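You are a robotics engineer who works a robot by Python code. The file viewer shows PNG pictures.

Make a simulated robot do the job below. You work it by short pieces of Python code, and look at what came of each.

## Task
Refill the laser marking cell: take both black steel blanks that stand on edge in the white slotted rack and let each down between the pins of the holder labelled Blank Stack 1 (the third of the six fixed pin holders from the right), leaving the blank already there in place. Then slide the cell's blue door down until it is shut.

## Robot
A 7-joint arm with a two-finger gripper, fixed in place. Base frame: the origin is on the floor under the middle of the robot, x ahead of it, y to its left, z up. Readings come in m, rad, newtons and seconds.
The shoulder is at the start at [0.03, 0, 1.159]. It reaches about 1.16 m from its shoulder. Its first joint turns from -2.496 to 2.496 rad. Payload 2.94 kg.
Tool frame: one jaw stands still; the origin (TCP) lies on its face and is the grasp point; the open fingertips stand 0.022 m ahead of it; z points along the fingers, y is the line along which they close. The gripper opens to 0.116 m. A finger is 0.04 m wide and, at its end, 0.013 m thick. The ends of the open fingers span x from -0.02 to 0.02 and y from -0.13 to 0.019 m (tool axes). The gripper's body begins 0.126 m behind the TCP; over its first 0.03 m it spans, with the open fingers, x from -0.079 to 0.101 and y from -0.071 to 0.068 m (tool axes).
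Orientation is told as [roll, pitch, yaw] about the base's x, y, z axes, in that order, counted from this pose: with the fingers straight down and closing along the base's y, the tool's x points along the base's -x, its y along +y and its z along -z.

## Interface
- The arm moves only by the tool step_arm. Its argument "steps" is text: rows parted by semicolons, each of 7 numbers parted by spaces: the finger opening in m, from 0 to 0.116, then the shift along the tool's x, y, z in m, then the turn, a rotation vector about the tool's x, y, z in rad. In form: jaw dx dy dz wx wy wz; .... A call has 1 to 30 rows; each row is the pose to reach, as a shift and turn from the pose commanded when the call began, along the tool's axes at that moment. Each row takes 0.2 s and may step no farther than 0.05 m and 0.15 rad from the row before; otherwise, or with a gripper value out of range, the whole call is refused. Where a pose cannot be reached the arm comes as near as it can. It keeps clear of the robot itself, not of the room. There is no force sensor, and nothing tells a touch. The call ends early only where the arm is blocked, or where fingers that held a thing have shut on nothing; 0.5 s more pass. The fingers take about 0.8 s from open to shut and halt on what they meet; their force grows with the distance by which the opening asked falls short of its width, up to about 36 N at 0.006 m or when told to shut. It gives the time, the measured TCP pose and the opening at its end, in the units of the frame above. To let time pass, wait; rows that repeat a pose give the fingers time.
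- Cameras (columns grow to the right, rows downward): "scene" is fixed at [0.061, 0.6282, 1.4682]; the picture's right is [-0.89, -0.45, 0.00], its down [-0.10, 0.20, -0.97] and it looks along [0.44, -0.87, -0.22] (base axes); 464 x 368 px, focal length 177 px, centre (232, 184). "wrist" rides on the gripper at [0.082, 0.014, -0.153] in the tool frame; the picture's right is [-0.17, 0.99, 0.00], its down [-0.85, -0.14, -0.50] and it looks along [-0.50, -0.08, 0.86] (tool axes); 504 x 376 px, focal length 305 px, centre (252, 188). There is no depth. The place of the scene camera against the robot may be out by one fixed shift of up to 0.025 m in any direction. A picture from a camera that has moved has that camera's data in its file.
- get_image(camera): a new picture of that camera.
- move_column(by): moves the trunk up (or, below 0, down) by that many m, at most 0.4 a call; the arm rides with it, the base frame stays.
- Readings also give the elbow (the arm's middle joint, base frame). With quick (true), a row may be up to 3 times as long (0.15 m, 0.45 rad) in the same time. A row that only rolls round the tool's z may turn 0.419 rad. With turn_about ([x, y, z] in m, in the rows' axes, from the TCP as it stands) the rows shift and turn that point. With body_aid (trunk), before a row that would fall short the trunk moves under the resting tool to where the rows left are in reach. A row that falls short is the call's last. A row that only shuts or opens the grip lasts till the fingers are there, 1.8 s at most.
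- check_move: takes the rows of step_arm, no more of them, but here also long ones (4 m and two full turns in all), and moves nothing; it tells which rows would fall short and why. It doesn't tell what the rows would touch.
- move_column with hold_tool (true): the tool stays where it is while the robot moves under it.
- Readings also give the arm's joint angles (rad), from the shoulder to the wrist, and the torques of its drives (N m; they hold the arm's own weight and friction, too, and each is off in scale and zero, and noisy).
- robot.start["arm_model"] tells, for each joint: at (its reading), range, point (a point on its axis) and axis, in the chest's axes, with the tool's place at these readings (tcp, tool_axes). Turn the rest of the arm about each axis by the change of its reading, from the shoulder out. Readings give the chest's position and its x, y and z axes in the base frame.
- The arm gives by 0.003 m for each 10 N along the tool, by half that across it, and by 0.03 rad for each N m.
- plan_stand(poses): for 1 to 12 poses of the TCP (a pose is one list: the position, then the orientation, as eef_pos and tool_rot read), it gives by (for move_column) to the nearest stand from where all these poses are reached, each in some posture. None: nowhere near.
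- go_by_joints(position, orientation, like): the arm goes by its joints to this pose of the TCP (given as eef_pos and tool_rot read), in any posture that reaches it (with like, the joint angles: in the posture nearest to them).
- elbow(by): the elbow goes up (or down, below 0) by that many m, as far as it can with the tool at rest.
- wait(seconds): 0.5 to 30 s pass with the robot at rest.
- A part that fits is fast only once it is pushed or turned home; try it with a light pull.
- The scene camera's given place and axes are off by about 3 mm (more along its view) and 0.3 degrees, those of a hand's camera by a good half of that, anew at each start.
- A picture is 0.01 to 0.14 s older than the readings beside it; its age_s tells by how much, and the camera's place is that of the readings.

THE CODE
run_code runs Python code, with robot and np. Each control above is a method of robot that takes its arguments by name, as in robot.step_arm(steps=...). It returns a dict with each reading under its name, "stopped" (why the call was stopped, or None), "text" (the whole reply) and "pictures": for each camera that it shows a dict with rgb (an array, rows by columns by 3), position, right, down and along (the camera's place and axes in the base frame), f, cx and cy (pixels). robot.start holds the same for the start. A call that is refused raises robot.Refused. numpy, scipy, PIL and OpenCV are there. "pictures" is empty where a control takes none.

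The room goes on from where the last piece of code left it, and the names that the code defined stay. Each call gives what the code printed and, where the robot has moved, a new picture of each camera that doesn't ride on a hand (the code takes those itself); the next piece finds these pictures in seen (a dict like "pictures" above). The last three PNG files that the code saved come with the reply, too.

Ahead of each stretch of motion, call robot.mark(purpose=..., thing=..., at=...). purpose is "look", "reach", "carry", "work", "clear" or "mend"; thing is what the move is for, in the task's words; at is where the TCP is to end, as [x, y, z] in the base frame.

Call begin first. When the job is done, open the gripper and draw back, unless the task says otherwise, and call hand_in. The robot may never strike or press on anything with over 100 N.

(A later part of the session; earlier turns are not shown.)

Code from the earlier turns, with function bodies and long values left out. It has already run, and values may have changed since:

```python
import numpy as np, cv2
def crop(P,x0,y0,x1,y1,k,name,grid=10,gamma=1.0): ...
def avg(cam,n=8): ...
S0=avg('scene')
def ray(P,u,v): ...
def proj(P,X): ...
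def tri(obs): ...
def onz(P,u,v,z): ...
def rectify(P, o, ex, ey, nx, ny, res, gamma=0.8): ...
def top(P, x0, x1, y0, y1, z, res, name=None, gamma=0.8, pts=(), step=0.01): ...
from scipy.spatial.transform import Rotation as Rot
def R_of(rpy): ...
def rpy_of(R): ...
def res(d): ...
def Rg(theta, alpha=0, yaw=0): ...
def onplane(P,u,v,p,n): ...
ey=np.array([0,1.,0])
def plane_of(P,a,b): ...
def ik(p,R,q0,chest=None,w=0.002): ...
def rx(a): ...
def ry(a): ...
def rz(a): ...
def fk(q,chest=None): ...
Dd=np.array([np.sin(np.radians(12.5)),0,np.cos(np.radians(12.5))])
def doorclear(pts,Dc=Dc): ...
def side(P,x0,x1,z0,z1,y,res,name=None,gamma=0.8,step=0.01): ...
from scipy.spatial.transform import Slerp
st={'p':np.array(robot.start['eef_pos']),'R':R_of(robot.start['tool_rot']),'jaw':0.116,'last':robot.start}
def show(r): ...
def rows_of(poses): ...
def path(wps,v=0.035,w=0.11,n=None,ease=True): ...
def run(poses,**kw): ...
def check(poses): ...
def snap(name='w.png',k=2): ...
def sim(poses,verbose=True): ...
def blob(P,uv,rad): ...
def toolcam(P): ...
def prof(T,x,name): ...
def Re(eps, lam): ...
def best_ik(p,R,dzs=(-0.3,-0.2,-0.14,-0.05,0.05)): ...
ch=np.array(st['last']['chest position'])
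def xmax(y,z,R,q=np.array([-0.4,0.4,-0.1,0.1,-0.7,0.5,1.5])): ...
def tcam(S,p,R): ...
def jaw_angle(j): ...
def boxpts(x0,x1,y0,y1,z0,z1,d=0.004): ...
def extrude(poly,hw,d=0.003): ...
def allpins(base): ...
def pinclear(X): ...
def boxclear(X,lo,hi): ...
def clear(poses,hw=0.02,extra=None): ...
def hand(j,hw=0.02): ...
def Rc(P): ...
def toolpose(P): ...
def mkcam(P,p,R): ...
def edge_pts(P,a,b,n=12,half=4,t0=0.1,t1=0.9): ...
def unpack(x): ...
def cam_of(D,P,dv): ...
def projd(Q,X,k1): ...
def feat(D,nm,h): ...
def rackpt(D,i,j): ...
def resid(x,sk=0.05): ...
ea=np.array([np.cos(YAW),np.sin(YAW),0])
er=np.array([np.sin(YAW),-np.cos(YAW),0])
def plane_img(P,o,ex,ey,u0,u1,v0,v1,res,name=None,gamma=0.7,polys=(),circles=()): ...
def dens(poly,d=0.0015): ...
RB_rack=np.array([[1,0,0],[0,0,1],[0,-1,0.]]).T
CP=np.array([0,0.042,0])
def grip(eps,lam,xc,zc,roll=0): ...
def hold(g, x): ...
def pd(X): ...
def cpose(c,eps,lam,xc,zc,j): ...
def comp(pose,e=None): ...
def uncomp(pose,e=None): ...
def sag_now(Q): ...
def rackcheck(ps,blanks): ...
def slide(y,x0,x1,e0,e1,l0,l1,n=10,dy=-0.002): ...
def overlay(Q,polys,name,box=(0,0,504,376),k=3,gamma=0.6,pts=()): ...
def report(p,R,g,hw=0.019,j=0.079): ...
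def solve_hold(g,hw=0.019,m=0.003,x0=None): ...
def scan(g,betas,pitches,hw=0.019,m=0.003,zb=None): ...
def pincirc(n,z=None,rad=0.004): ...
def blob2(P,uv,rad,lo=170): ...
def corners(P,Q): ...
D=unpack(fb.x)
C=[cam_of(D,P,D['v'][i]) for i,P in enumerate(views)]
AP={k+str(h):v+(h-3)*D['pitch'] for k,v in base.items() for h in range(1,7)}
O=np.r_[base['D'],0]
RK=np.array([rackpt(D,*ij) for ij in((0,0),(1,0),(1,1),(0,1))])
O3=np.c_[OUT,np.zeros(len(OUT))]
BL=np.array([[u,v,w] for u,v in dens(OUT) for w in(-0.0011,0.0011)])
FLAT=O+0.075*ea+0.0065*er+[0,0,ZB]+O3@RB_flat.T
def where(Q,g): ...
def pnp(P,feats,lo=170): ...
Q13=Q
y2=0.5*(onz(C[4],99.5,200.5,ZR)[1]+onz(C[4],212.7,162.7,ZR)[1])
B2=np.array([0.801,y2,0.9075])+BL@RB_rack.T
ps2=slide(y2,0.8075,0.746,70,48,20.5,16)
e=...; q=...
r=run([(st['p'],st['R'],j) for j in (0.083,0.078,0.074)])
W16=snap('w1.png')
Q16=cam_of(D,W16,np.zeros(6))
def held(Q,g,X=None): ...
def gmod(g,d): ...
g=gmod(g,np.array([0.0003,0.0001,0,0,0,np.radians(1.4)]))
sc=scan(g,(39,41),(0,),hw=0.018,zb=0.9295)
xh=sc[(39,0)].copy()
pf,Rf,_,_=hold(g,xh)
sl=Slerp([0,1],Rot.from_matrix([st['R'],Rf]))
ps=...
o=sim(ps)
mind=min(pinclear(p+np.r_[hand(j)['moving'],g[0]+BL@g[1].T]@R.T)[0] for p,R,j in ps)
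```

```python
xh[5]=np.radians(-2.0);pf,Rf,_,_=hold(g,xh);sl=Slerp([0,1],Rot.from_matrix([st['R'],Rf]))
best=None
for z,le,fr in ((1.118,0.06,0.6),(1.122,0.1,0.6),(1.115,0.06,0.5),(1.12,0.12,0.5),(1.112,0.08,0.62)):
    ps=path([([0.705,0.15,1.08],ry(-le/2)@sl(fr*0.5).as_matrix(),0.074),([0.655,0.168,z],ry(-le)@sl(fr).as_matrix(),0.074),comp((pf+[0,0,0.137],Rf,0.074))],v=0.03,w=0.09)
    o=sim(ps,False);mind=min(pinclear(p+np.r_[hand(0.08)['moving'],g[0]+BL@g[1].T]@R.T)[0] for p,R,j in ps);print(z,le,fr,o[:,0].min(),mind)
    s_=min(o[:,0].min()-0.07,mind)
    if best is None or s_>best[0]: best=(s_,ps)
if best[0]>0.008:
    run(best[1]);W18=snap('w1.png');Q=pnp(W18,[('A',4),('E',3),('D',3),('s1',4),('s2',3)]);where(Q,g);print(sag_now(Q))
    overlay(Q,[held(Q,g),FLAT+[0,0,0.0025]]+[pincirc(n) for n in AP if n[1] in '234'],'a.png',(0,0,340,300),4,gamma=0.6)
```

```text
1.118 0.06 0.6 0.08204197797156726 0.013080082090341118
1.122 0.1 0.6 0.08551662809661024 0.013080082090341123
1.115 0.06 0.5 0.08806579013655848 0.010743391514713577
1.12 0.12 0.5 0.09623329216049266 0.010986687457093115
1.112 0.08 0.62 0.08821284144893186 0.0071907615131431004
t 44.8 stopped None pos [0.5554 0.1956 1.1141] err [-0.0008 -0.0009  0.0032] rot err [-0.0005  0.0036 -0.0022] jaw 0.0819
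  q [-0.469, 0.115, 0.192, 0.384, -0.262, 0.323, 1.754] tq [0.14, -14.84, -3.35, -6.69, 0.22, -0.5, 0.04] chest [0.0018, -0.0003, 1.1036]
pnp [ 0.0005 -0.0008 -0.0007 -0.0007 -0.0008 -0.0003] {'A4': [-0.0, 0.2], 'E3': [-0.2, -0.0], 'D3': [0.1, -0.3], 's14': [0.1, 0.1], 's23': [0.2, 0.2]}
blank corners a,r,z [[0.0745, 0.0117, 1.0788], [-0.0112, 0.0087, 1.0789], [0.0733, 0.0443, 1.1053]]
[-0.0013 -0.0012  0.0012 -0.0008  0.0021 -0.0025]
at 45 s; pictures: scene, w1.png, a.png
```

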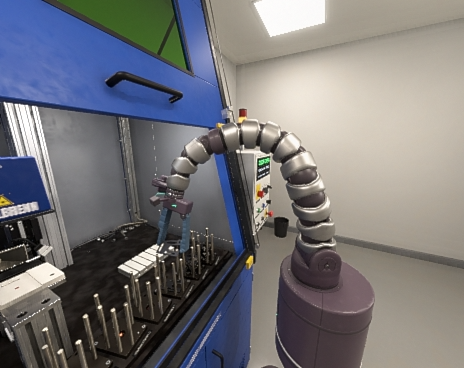

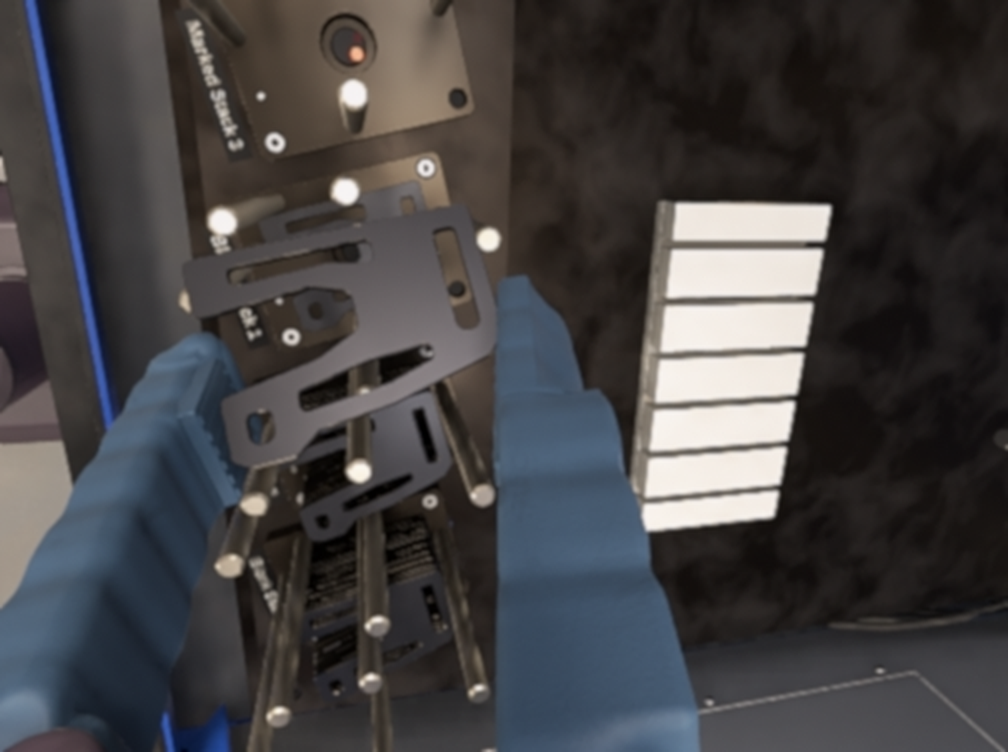

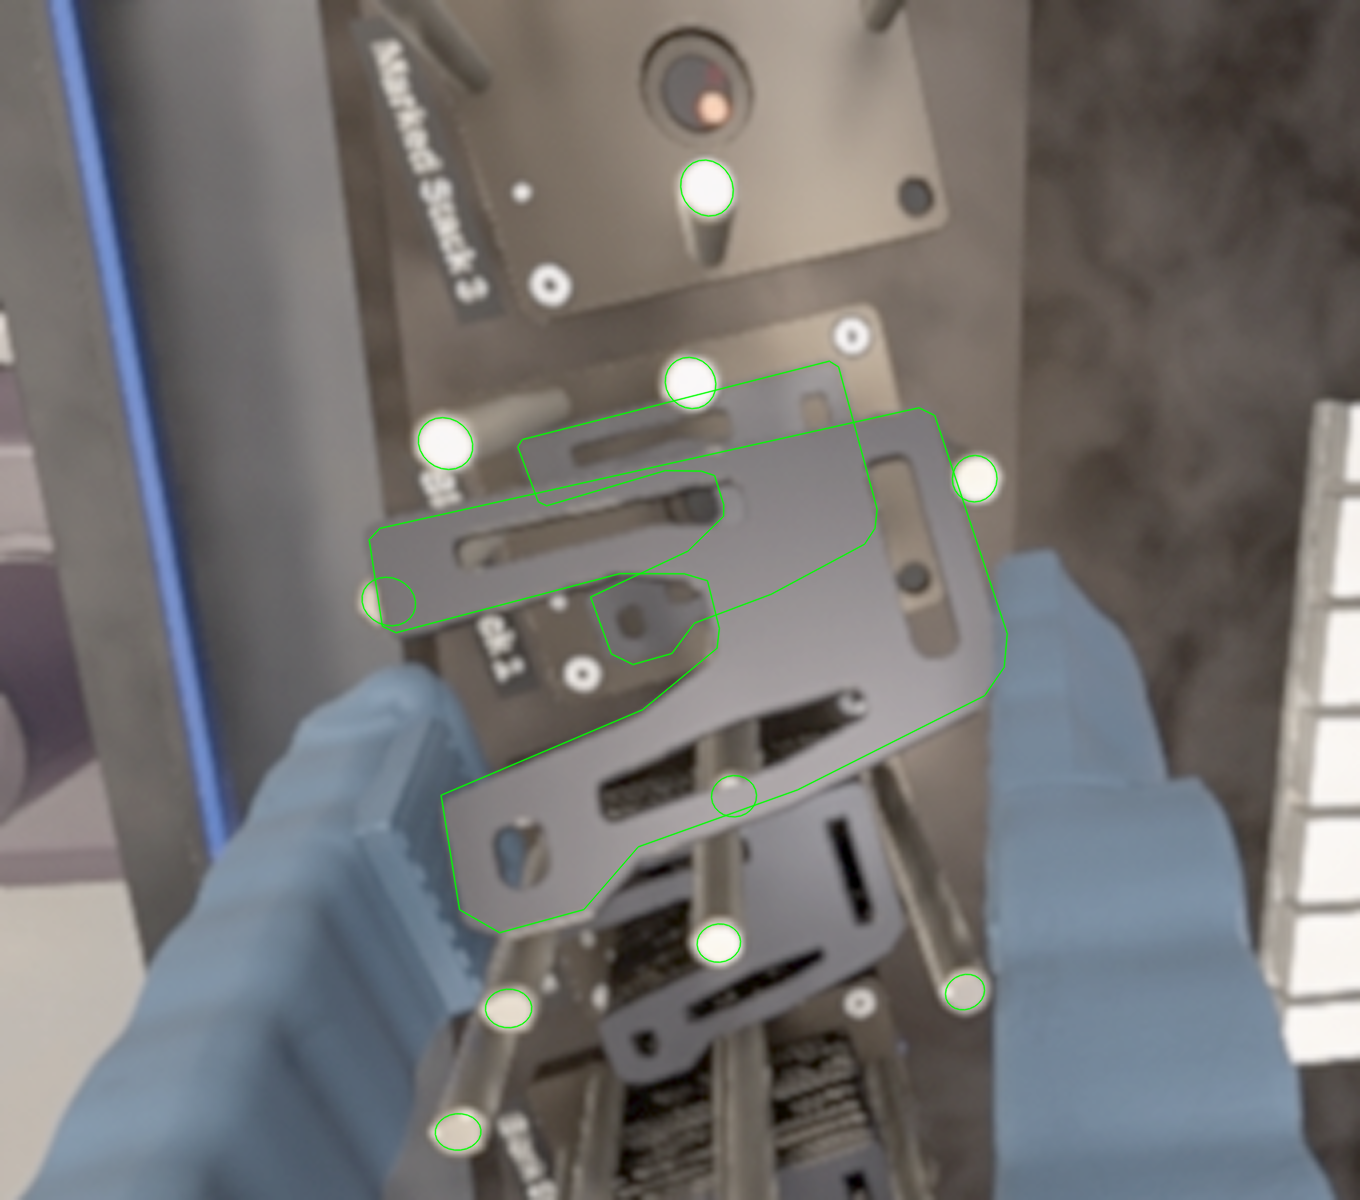

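```python
SAG=np.array([-0.0012,-0.001,0.0,-0.0008,0.0021,-0.0025])
run([comp((pf+[0,0,dz],Rf,0.074)) for dz in (0.133,0.123,0.114)]);W19=snap('w1.png')
Q=pnp(W19,[('A',4),('E',3),('D',3),('B',3),('s1',4),('s2',3)]);where(Q,g);print(sag_now(Q));report(Q['tcp']-[0,0,0.114],Q['R'],g,hw=0.018)
overlay(Q,[held(Q,g)]+[pincirc(n) for n in AP if n[1] in '234'],'a.png',(0,0,340,300),4,gamma=0.6)
```

```text
t 45.8 stopped None pos [0.5537 0.1927 1.0879] err [-0.0033 -0.0028 -0.    ] rot err [-0.0018  0.0056 -0.0027] jaw 0.0819
  q [-0.452, 0.122, 0.192, 0.4, -0.269, 0.298, 1.751] tq [0.05, -14.47, -3.18, -5.96, 0.28, -0.47, 0.07] chest [0.0018, -0.0003, 1.1036]
pnp [ 0.002  -0.0003 -0.0007 -0.0012 -0.0011 -0.0003] {'A4': [0.1, -0.1], 'E3': [0.0, 0.2], 'D3': [-0.1, -0.1], 'B3': [-0.2, -0.2], 's14': [0.2, 0.2], 's23': [0.2, 0.2]}
blank corners a,r,z [[0.0744, 0.0137, 1.0533], [-0.0113, 0.0107, 1.0536], [0.0733, 0.0463, 1.0798]]
[-0.0017 -0.0022 -0.0012 -0.0025  0.0043 -0.0032]
   fixed low z 0.9489 {'B3': 3.9}
   moving low z 0.9305 {'C3': 4.9, 'D2': 6.5}
   body low z 1.0695 {'D2': 9.2}
   cam low z 1.1120 {}
   box low z 1.1037 {}
   blank low z 0.9385 {'A3': 9.0, 'B3': 3.0, 'C3': 1.2, 'D3': 5.8, 'E3': 7.0}
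at 46 s; pictures: scene, w1.png, a.png
```

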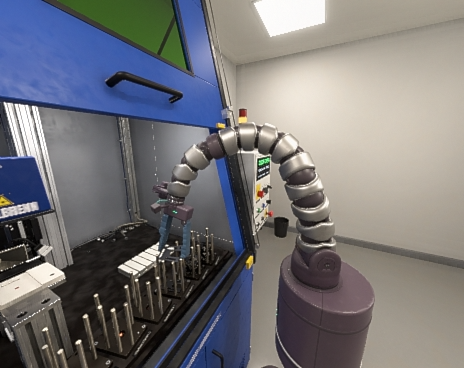

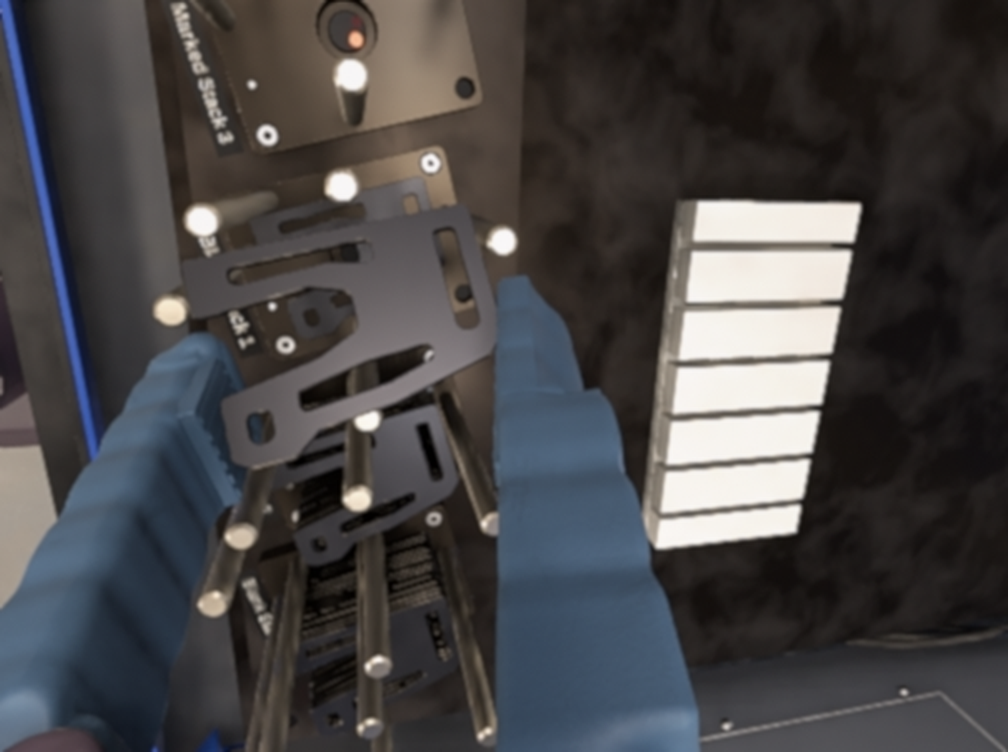

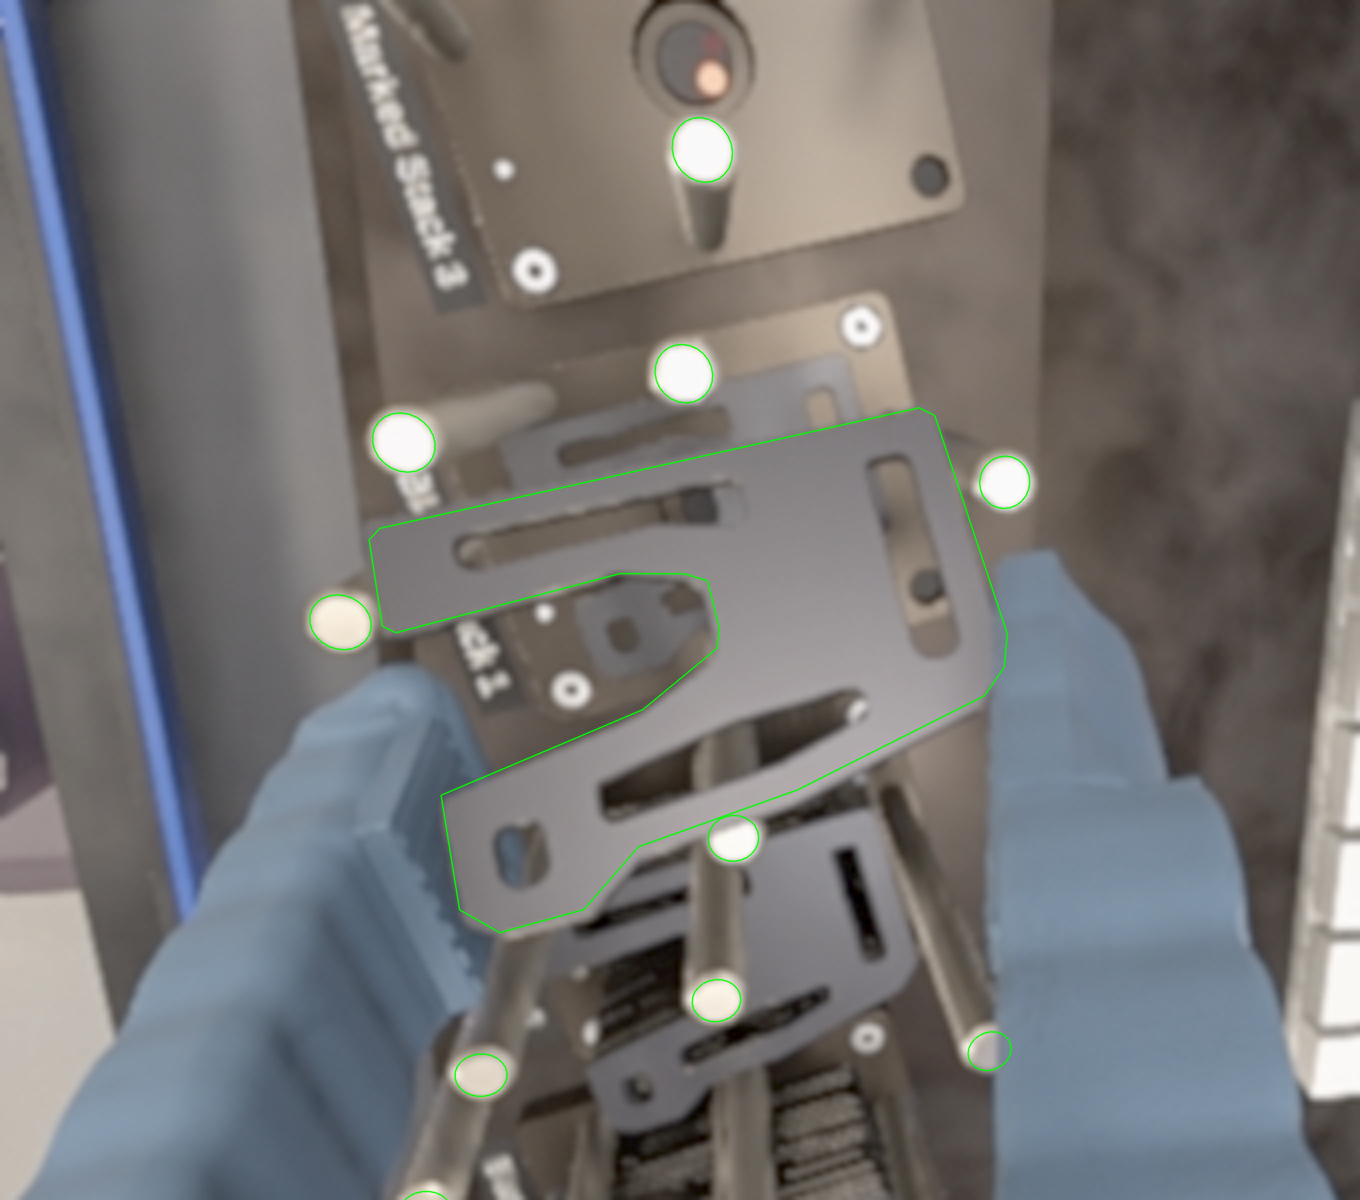

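```python
pa=st['p']+0.001*ea
ps=path([(pa+[0,0,-0.004],st['R'],0.074),(pa+[0,0,-0.1135]-0.0003*er,st['R'],0.074)],v=0.015)
run(ps);W20=snap('w1.png')
Q=pnp(W20,[('E',3),('D',3),('B',3),('s1',4),('s2',3)]);where(Q,g);print(sag_now(Q));report(Q['tcp'],Q['R'],g,hw=0.018)
overlay(Q,[held(Q,g)]+[pincirc(n) for n in AP if n[1] in '3'],'a.png',(0,0,504,376),3,gamma=0.6)
```

```text
t 48.4 stopped None pos [0.5557 0.1947 0.9763] err [-0.0022 -0.0014  0.0019] rot err [-0.0016  0.0006 -0.0055] jaw 0.0819
  q [-0.4, 0.173, 0.182, 0.452, -0.281, 0.182, 1.745] tq [0.25, -15.08, -1.8, -5.44, 0.22, -0.19, 0.04] chest [0.002, -0.0003, 1.1036]
pnp [ 0.0017 -0.0006 -0.0013 -0.0005 -0.      0.0004] {'E3': [0.0, 0.1], 'B3': [-0.0, -0.2], 's14': [-0.2, 0.1], 's23': [0.3, 0.1]}
blank corners a,r,z [[0.0761, 0.0134, 0.9411], [-0.0096, 0.0103, 0.9411], [0.0749, 0.046, 0.9676]]
[-0.0011 -0.002   0.     -0.002   0.0017 -0.0039]
   fixed low z 0.9507 {'B3': 3.5}
   moving low z 0.9321 {'C3': 4.6, 'D2': 7.1}
   body low z 1.0710 {'D2': 10.3}
   cam low z 1.1136 {}
   box low z 1.1054 {}
   blank low z 0.9402 {'A3': 9.4, 'B3': 1.3, 'C3': 2.9, 'D3': 5.3, 'E3': 6.5}
at 48 s; pictures: scene, w1.png, a.png
```

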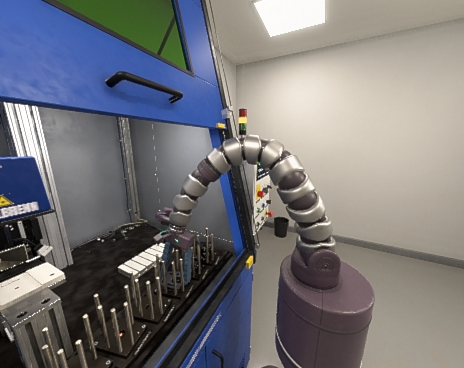

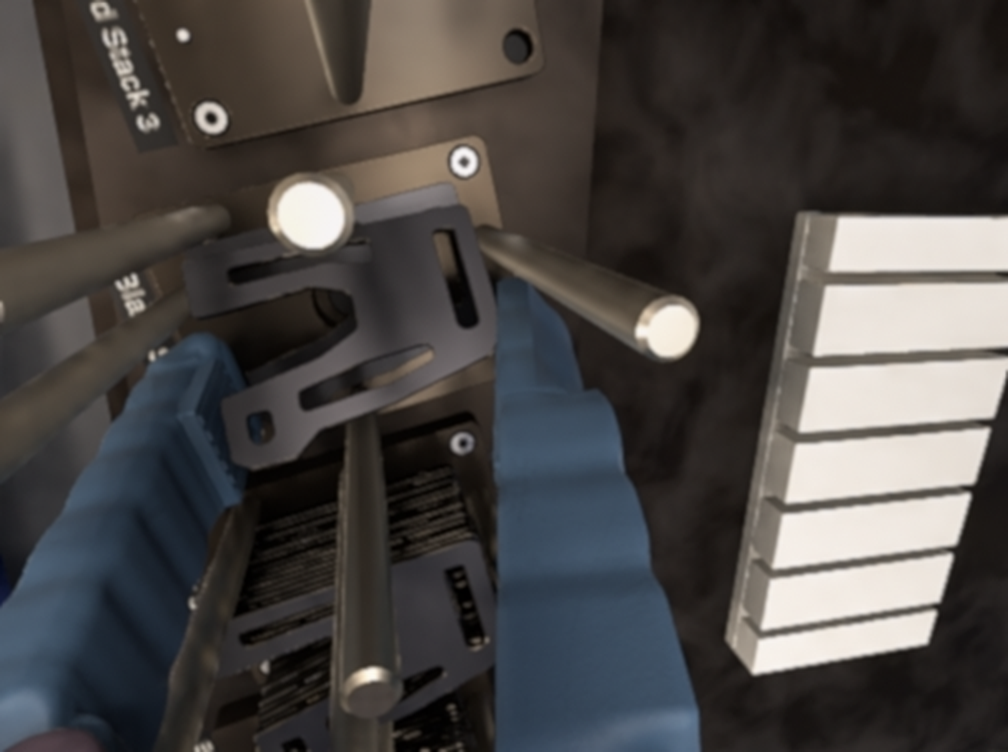

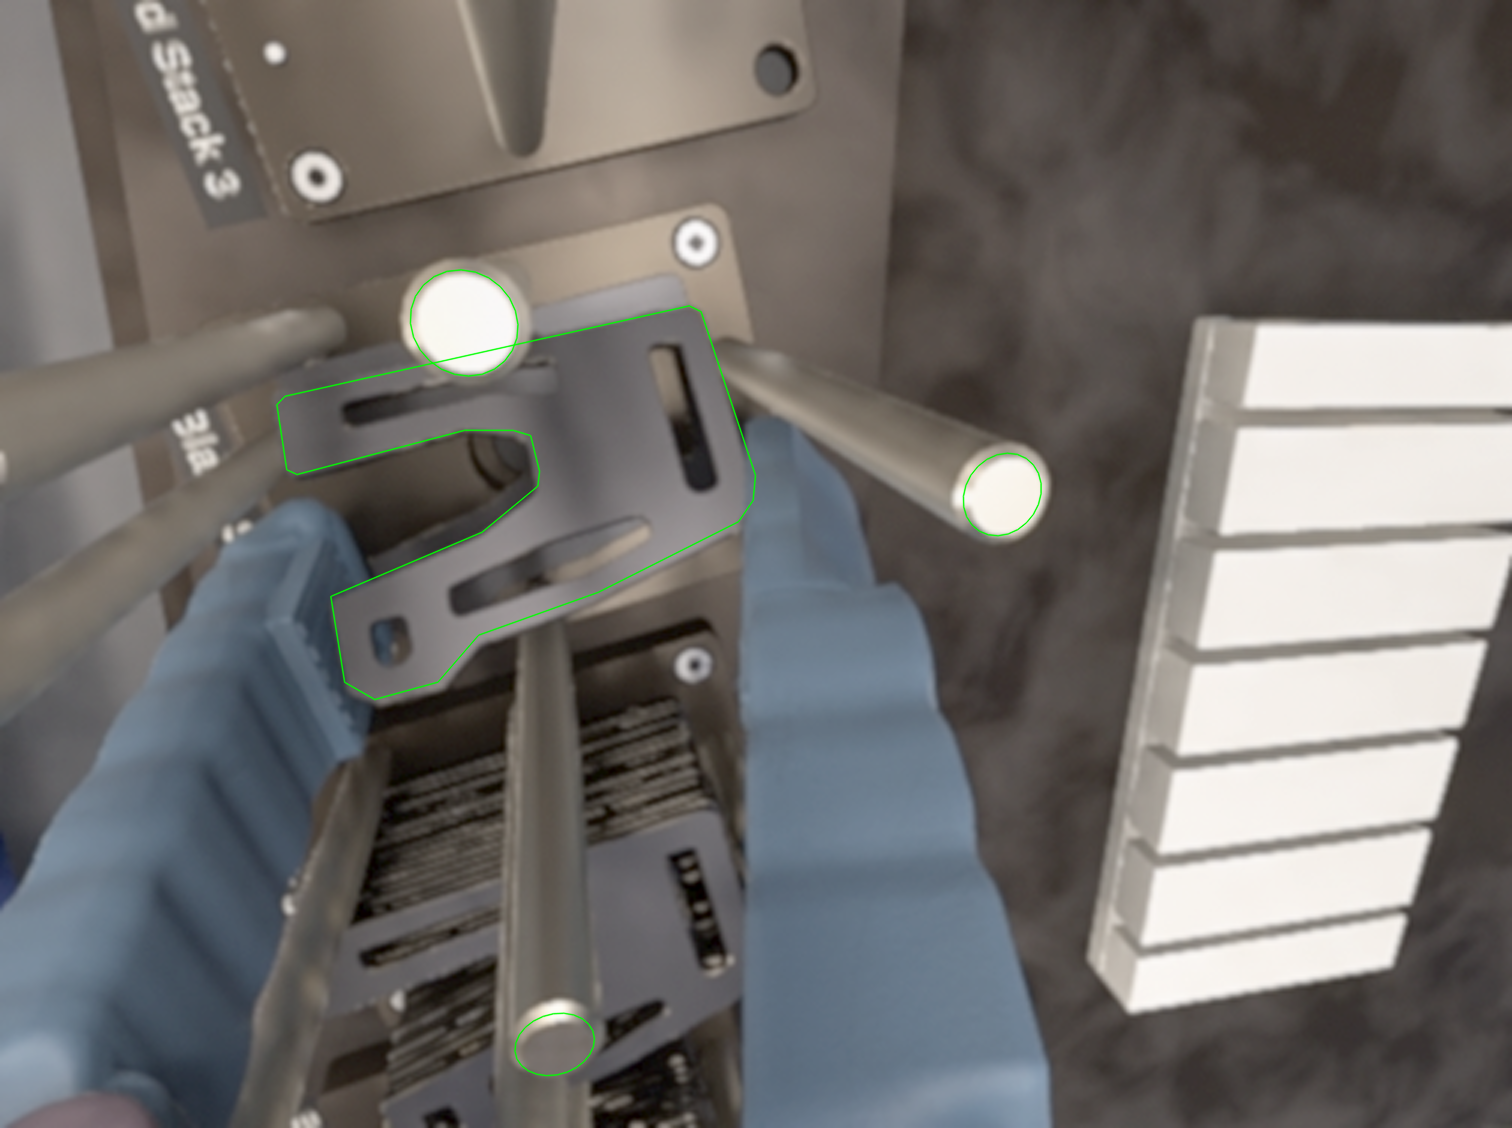

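```python
pa=st['p']-0.0015*er-0.0005*ea+[0,0,-0.002]
run([(pa,st['R'],0.074)])
robot.mark(purpose='clear',thing='second steel blank in Blank Stack 1',at=[0.556,0.196,1.12])
run([(st['p'],st['R'],0.096)]);W21=snap('w1.png')
Q=pnp(W21,[('E',3),('B',3),('s1',4),('s2',3)]);Q21=Q
overlay(Q,[FLAT+[0,0,0.004]],'a.png',(50,60,310,260),5,gamma=0.55)
S9=avg('scene');crop(S9,140,230,220,310,12,'b.png',gamma=0.7)
```

```text
t 48.8 stopped None pos [0.5544 0.1963 0.9729] err [-0.0026 -0.0011  0.0005] rot err [-0.002   0.0025 -0.0052] jaw 0.0819
  q [-0.401, 0.173, 0.18, 0.454, -0.279, 0.178, 1.749] tq [0.82, -15.77, -1.85, -5.56, 0.11, -0.35, 0.03] chest [0.0019, -0.0002, 1.1036]
t 49.4 stopped None pos [0.5545 0.1963 0.9738] err [-0.0025 -0.0011  0.0014] rot err [-0.002   0.0025 -0.0052] jaw 0.0961
  q [-0.403, 0.173, 0.18, 0.452, -0.278, 0.18, 1.751] tq [0.11, -14.52, -1.89, -4.27, 0.03, -0.31, -0.04] chest [0.0019, -0.0003, 1.1036]
pnp [ 0.0015  0.0004 -0.0003 -0.0012  0.0002  0.0003] {'E3': [0.0, -0.0], 'B3': [-0.0, -0.1], 's14': [-0.2, 0.2], 's23': [0.3, 0.1]}
at 49 s; pictures: scene, w1.png, a.png, b.png
```

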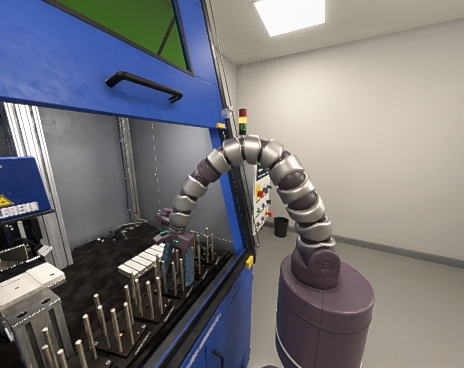

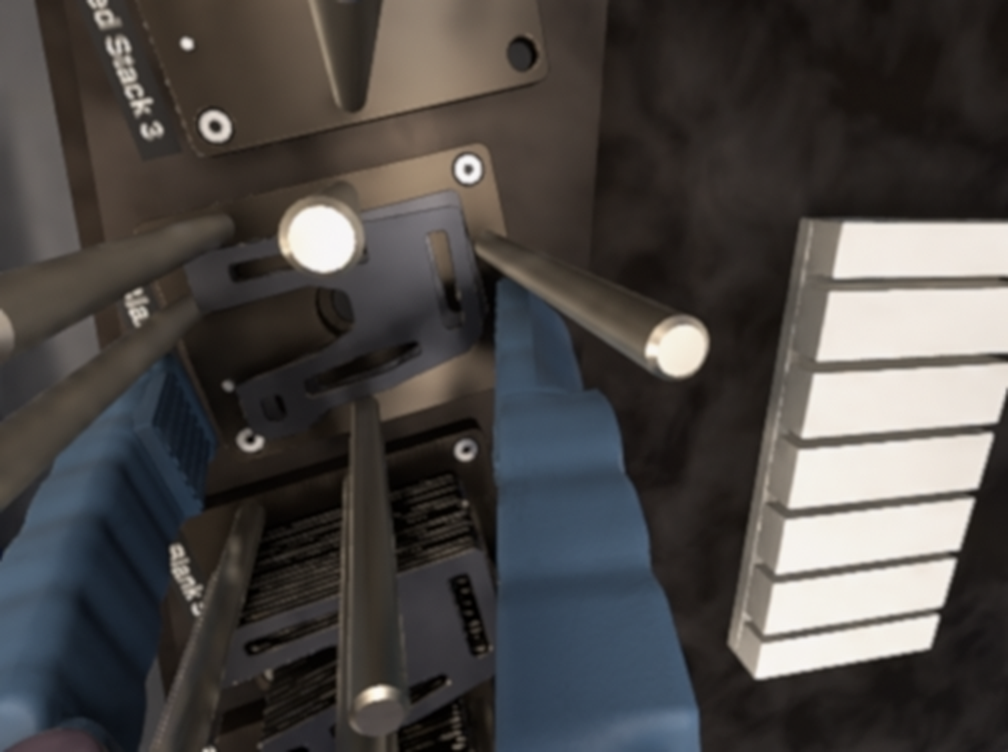

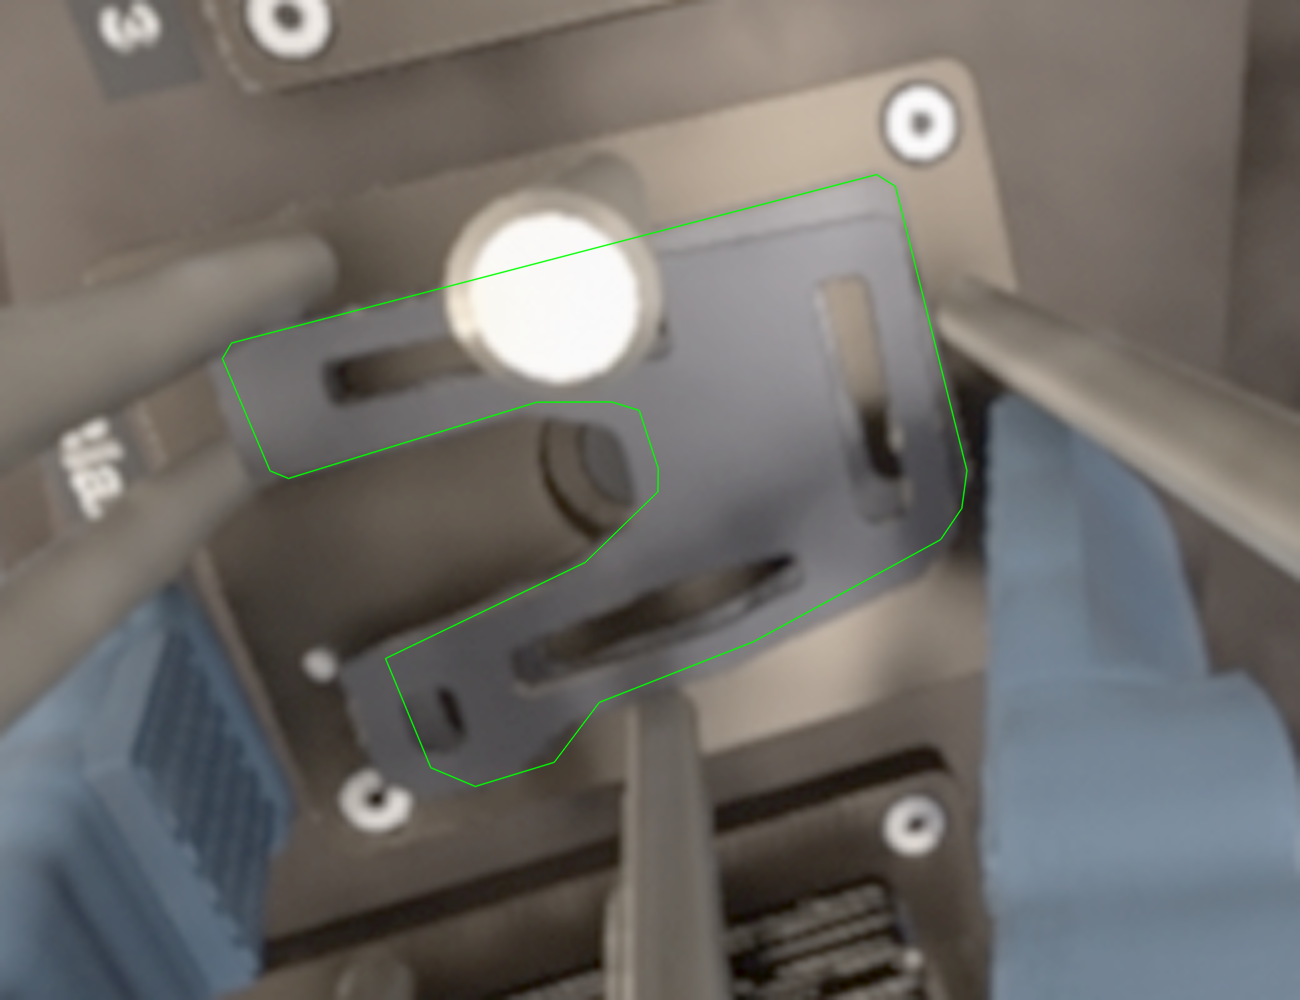

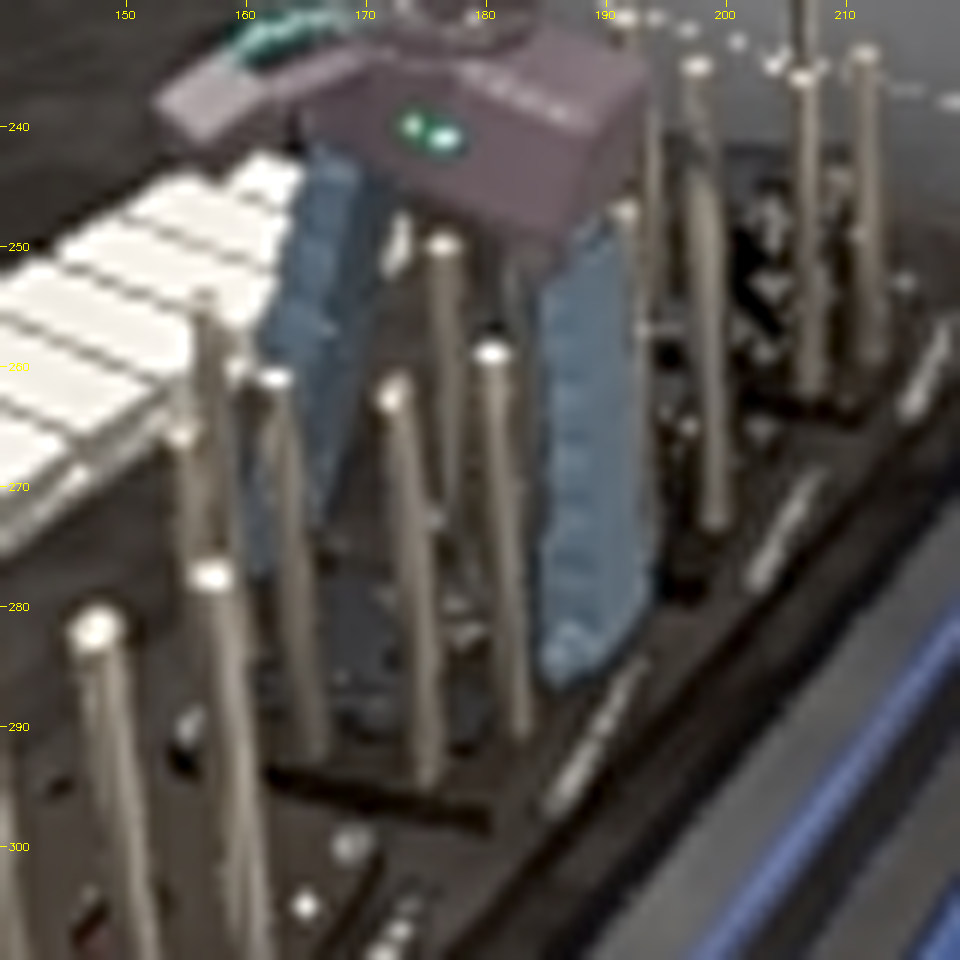

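```python
W21=avg('wrist',16);Q21=dict(Q21);Q21['rgb']=W21['rgb']
def stretch(Q,lo=25,hi=130):
    Q=dict(Q);Q['rgb']=(np.clip((Q['rgb'].astype(float)-lo)/(hi-lo),0,1)*255).astype(np.uint8);return Q
pc=[((np.r_[AP[k+'3'],0]-O)@ea-0.075,(np.r_[AP[k+'3'],0]-O)@er-0.0065) for k in 'ABCDE']
plane_img(stretch(Q13,10),O+0.075*ea+0.0065*er+[0,0,0.9305],ea,er,-0.1,0.02,-0.01,0.075,0.0001,'a.png',circles=pc,gamma=0.6)
plane_img(stretch(Q21,10),O+0.075*ea+0.0065*er+[0,0,0.9325],ea,er,-0.1,0.02,-0.01,0.075,0.0001,'b.png',circles=pc,gamma=0.6)
```

```text
at 49 s; pictures: a.png, b.png
```

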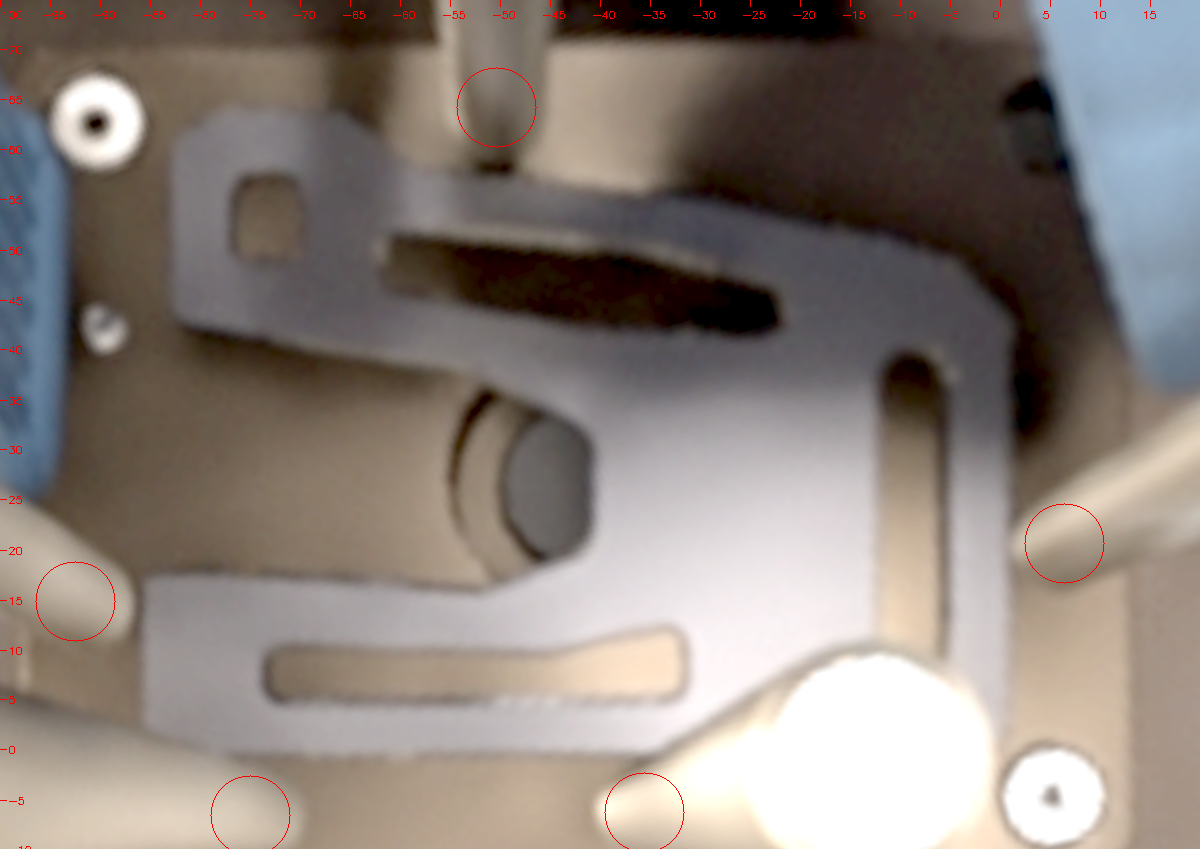

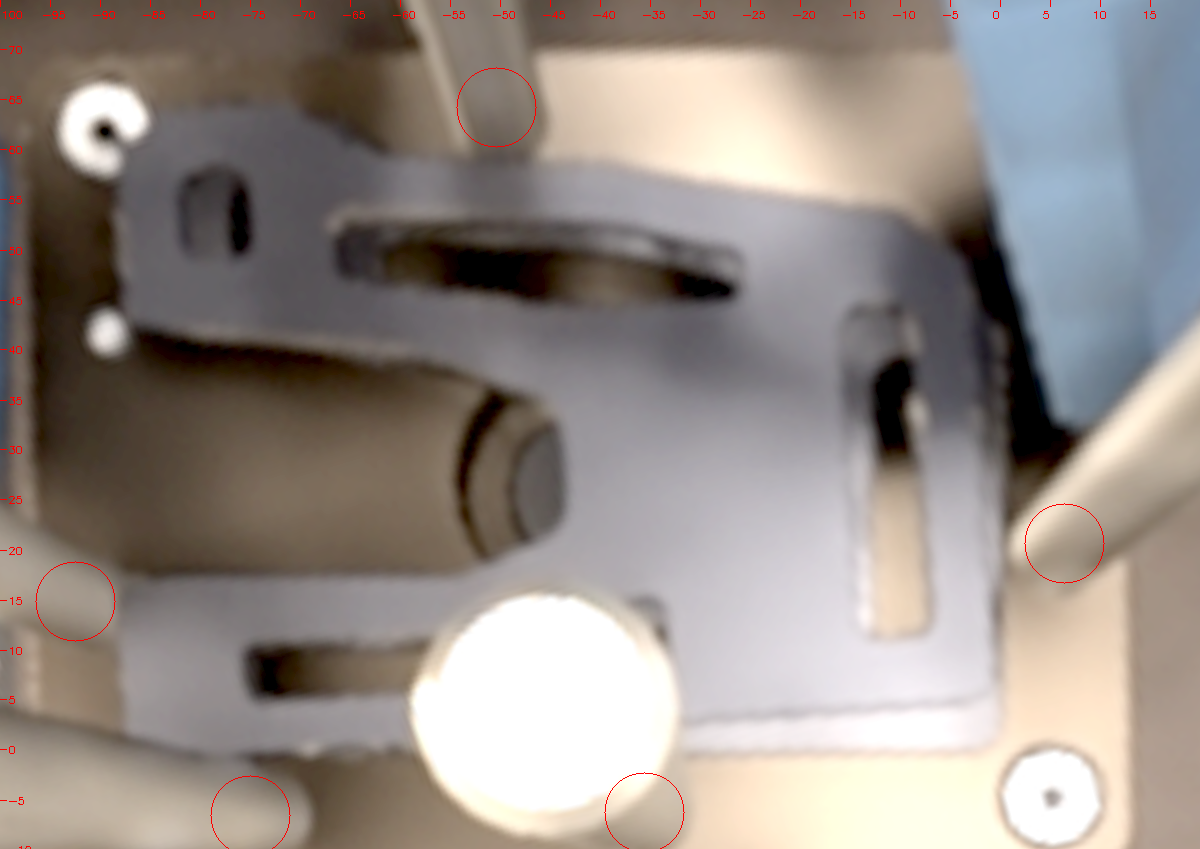

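```python
SC=mkcam(S0,S0['position']+D['scene'][:3],Rot.from_rotvec(D['scene'][3:]).as_matrix()@Rc(S0))
Ys=tri([(C[0],(211,35.5)),(C[1],(181,75.5)),(C[2],(164.5,90)),(SC,(249.3,262))]);print('sill yellow',Ys)
print('door yellow',onplane(SC,220,125,Ys[0],ey))
o1,n1=plane_of(SC,(209,130),(235.5,253));d=np.cross(n1,ey);d/=np.linalg.norm(d)*np.sign(d[2]);print('slope',np.degrees(np.arctan2(d[0],d[2])))
o1,n1=plane_of(SC,(172,0),(187.5,70));d=np.cross(n1,ey);d/=np.linalg.norm(d)*np.sign(d[2]);print('slope',np.degrees(np.arctan2(d[0],d[2])))
nd=np.array([Dd[2],0,-Dd[0]])
for yc in (-0.17,-0.19):
    Dq=onplane(SC,226,129,[0,yc,0],ey);hl=onplane(SC,108.5,83,Dq,nd);hr=onplane(SC,171,100,Dq,nd)
    print(Dq,hl,hr);o1,n1=plane_of(SC,(128,76),(176,92.3))
    t=((hl-o1)@n1)/(nd@n1);print('standoff',t,'bar',0.5*(hl+hr)-t*nd)
crop(S0,95,60,195,115,12,'a.png',gamma=0.6,grid=5)
HB=np.array([0.455,0.25,1.612]);TR=0.645
q=np.array(st['last']['joint angles'])
for dz in (-0.14,-0.05):
    c_=np.array([0,0,1.2443+dz])
    for nm,p in (('top',HB),('bottom',HB-TR*Dd)):
        for lam in (35,45,55,65,75):
            bb=min((ik(p,Re(90,lam),np.array(qs),c_,w=0.0005) for qs in ([-0.8,0,0,0.3,-0.7,0.5,1.7],[-1.2,-0.1,0,0.6,-1.2,0.5,1.7],[-0.3,-0.1,-0.5,0.5,0,0.3,1.5])),key=lambda b:round(b[1],4))
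            print(dz,nm,lam,bb[0].round(2),round(bb[1],4))
```

```text
sill yellow (array([ 0.3251, -0.1305,  0.8733]), [array([0.1, 0.2]), array([-0.3, -0.7]), array([-0.1,  0.3]), array([-0.1, -0. ])])
door yellow [ 0.4875 -0.1305  1.5481]
slope 13.194270984599473
slope 13.242937502686631
[ 0.4772 -0.17    1.5325] [0.4913 0.3546 1.5962] [0.4917 0.1666 1.598 ]
standoff 0.05062425695014415 bar [0.4421 0.2606 1.6081]
[ 0.488  -0.19    1.5343] [0.5025 0.3479 1.5995] [0.5029 0.1551 1.6014]
standoff 0.05190448203777308 bar [0.452  0.2515 1.6117]
-0.14 top 35 [-1.02  0.1   0.02  0.03 -0.7   0.68  2.01] 0.0646
-0.14 top 45 [-1.12  0.12  0.02  0.01 -0.87  0.68  1.96] 0.027
-0.14 top 55 [-0.94  0.09 -0.05  0.07 -0.71  0.62  2.08] 0.0
-0.14 top 65 [-0.86  0.01 -0.1   0.21 -0.64  0.49  2.29] 0.0
-0.14 top 75 [-0.81 -0.04 -0.15  0.3  -0.66  0.39  2.47] 0.0
-0.14 bottom 35 [-1.22  0.08 -0.3   0.65 -0.02  0.07  3.  ] 0.0254
-0.14 bottom 45 [-1.39  0.13 -0.44  0.65  0.31  0.09  3.  ] 0.0418
-0.14 bottom 55 [-1.52  0.19 -0.61  0.65  0.67  0.13  3.  ] 0.0513
-0.14 bottom 65 [-1.52  0.19 -0.63  0.65  0.66  0.13  3.  ] 0.0725
-0.14 bottom 75 [-1.51  0.19 -0.63  0.65  0.6   0.13  3.  ] 0.1131
-0.05 top 35 [-0.88  0.1  -0.    0.07 -0.53  0.68  2.09] 0.0111
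-0.05 top 45 [-0.89  0.05 -0.03  0.17 -0.55  0.59  2.22] 0.0
-0.05 top 55 [-0.85 -0.01 -0.08  0.27 -0.54  0.48  2.36] 0.0
-0.05 top 65 [-0.83 -0.05 -0.15  0.34 -0.57  0.38  2.5 ] 0.0
-0.05 top 75 [-0.81 -0.08 -0.24  0.41 -0.61  0.29  2.68] 0.0
-0.05 bottom 35 [-1.22  0.18 -0.03  0.65  1.41 -0.18  1.44] 0.0322
-0.05 bottom 45 [-1.4   0.24 -0.49  0.65  0.61  0.02  3.  ] 0.043
-0.05 bottom 55 [-1.51  0.3  -0.63  0.65  0.94  0.06  3.  ] 0.0441
-0.05 bottom 65 [-1.49  0.3  -0.63  0.65  0.91  0.05  3.  ] 0.0745
-0.05 bottom 75 [-1.48  0.29 -0.63  0.65  0.88  0.05  3.  ] 0.1204
at 49 s; pictures: a.png
```

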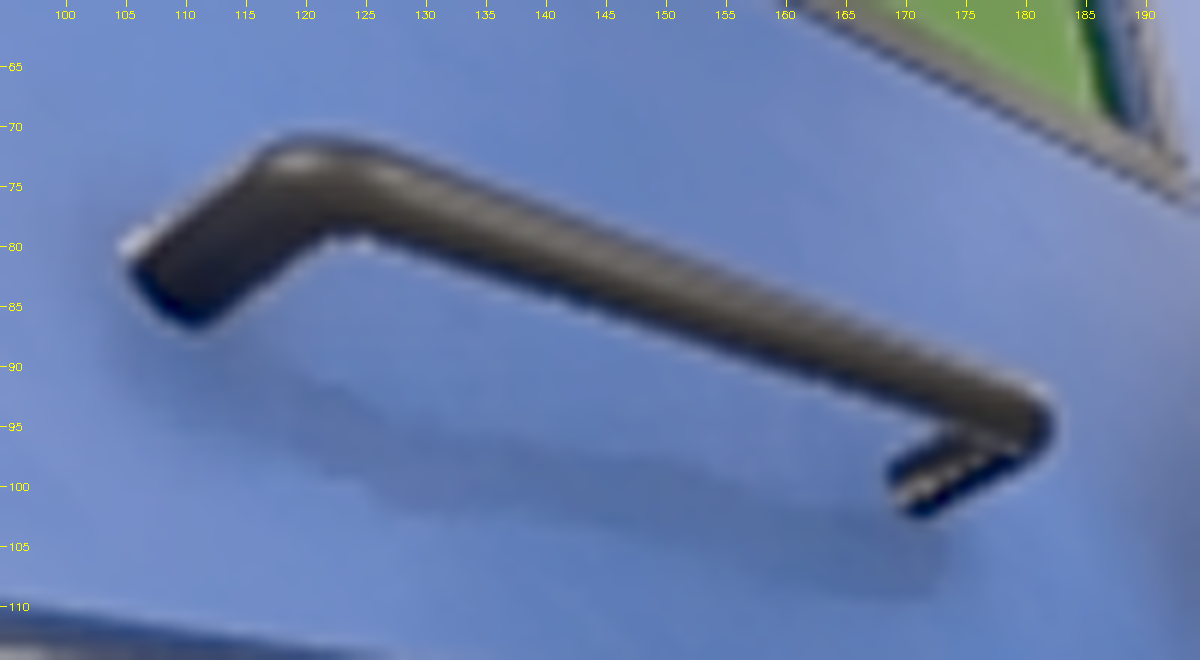

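```python
import time
Dd=np.array([np.sin(np.radians(13)),0,np.cos(np.radians(13))]);nd=np.array([Dd[2],0,-Dd[0]])
def Rh(lam,eta): return Re(90,lam)@ry(-np.radians(eta))   # eta>0: wrist goes to +y
print(Rh(50,20)[:,2])
TR=0.66;t0=time.time()
for dz in (-0.14,-0.05):
  c_=np.array([0,0,1.2443+dz])
  for y in (0.25,0.31):
    for eta in (0,15,30):
        row=[]
        for lam in (25,35,45,55,65):
            R=Rh(lam,eta);p=np.array([0.448,y,1.61])
            qt,et=ik(p,R,np.array([-0.9,0,0,0.2,-0.7,0.5,2.1]),c_,w=0.0005);qb,eb=ik(p-TR*Dd,R,np.array([-1.2,0.05,0,0.6,-0.8,0.3,2.5]),c_,w=0.0005)
            row.append('%d:%.3f/%.3f'%(lam,et,eb))
        print(dz,y,eta,row)
print(time.time()-t0)
```

```text
[ 0.7198 -0.342  -0.604 ]
-0.14 0.25 0 ['25:0.100/0.012', '35:0.063/0.032', '45:0.025/0.045', '55:0.000/0.052', '65:0.000/0.076']
-0.14 0.25 15 ['25:0.125/0.000', '35:0.087/0.000', '45:0.048/0.000', '55:0.011/0.012', '65:0.000/0.061']
-0.14 0.25 30 ['25:0.146/0.000', '35:0.111/0.000', '45:0.069/0.014', '55:0.034/0.053', '65:0.002/0.090']
-0.14 0.31 0 ['25:0.110/0.000', '35:0.074/0.000', '45:0.038/0.006', '55:0.004/0.012', '65:0.000/0.055']
-0.14 0.31 15 ['25:0.138/0.000', '35:0.101/0.000', '45:0.064/0.000', '55:0.030/0.038', '65:0.000/0.074']
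-0.14 0.31 30 ['25:0.159/0.000', '35:0.124/0.000', '45:0.089/0.035', '55:0.057/0.075', '65:0.027/0.115']
-0.05 0.25 0 ['25:0.046/0.022', '35:0.009/0.035', '45:0.000/0.043', '55:0.000/0.042', '65:0.000/0.075']
-0.05 0.25 15 ['25:0.074/0.000', '35:0.038/0.000', '45:0.002/0.000', '55:0.000/0.023', '65:0.000/0.070']
-0.05 0.25 30 ['25:0.100/0.000', '35:0.067/0.001', '45:0.036/0.036', '55:0.005/0.070', '65:0.000/0.102']
-0.05 0.31 0 ['25:0.057/0.000', '35:0.022/0.000', '45:0.000/0.000', '55:0.000/0.009', '65:0.000/0.060']
-0.05 0.31 15 ['25:0.089/0.000', '35:0.054/0.000', '45:0.018/0.018', '55:0.000/0.052', '65:0.000/0.085']
-0.05 0.31 30 ['25:0.119/0.000', '35:0.087/0.025', '45:0.055/0.061', '55:0.015/0.097', '65:0.000/0.131']
4.6107401847839355
at 49 s; pictures: none, as the robot has not moved
```

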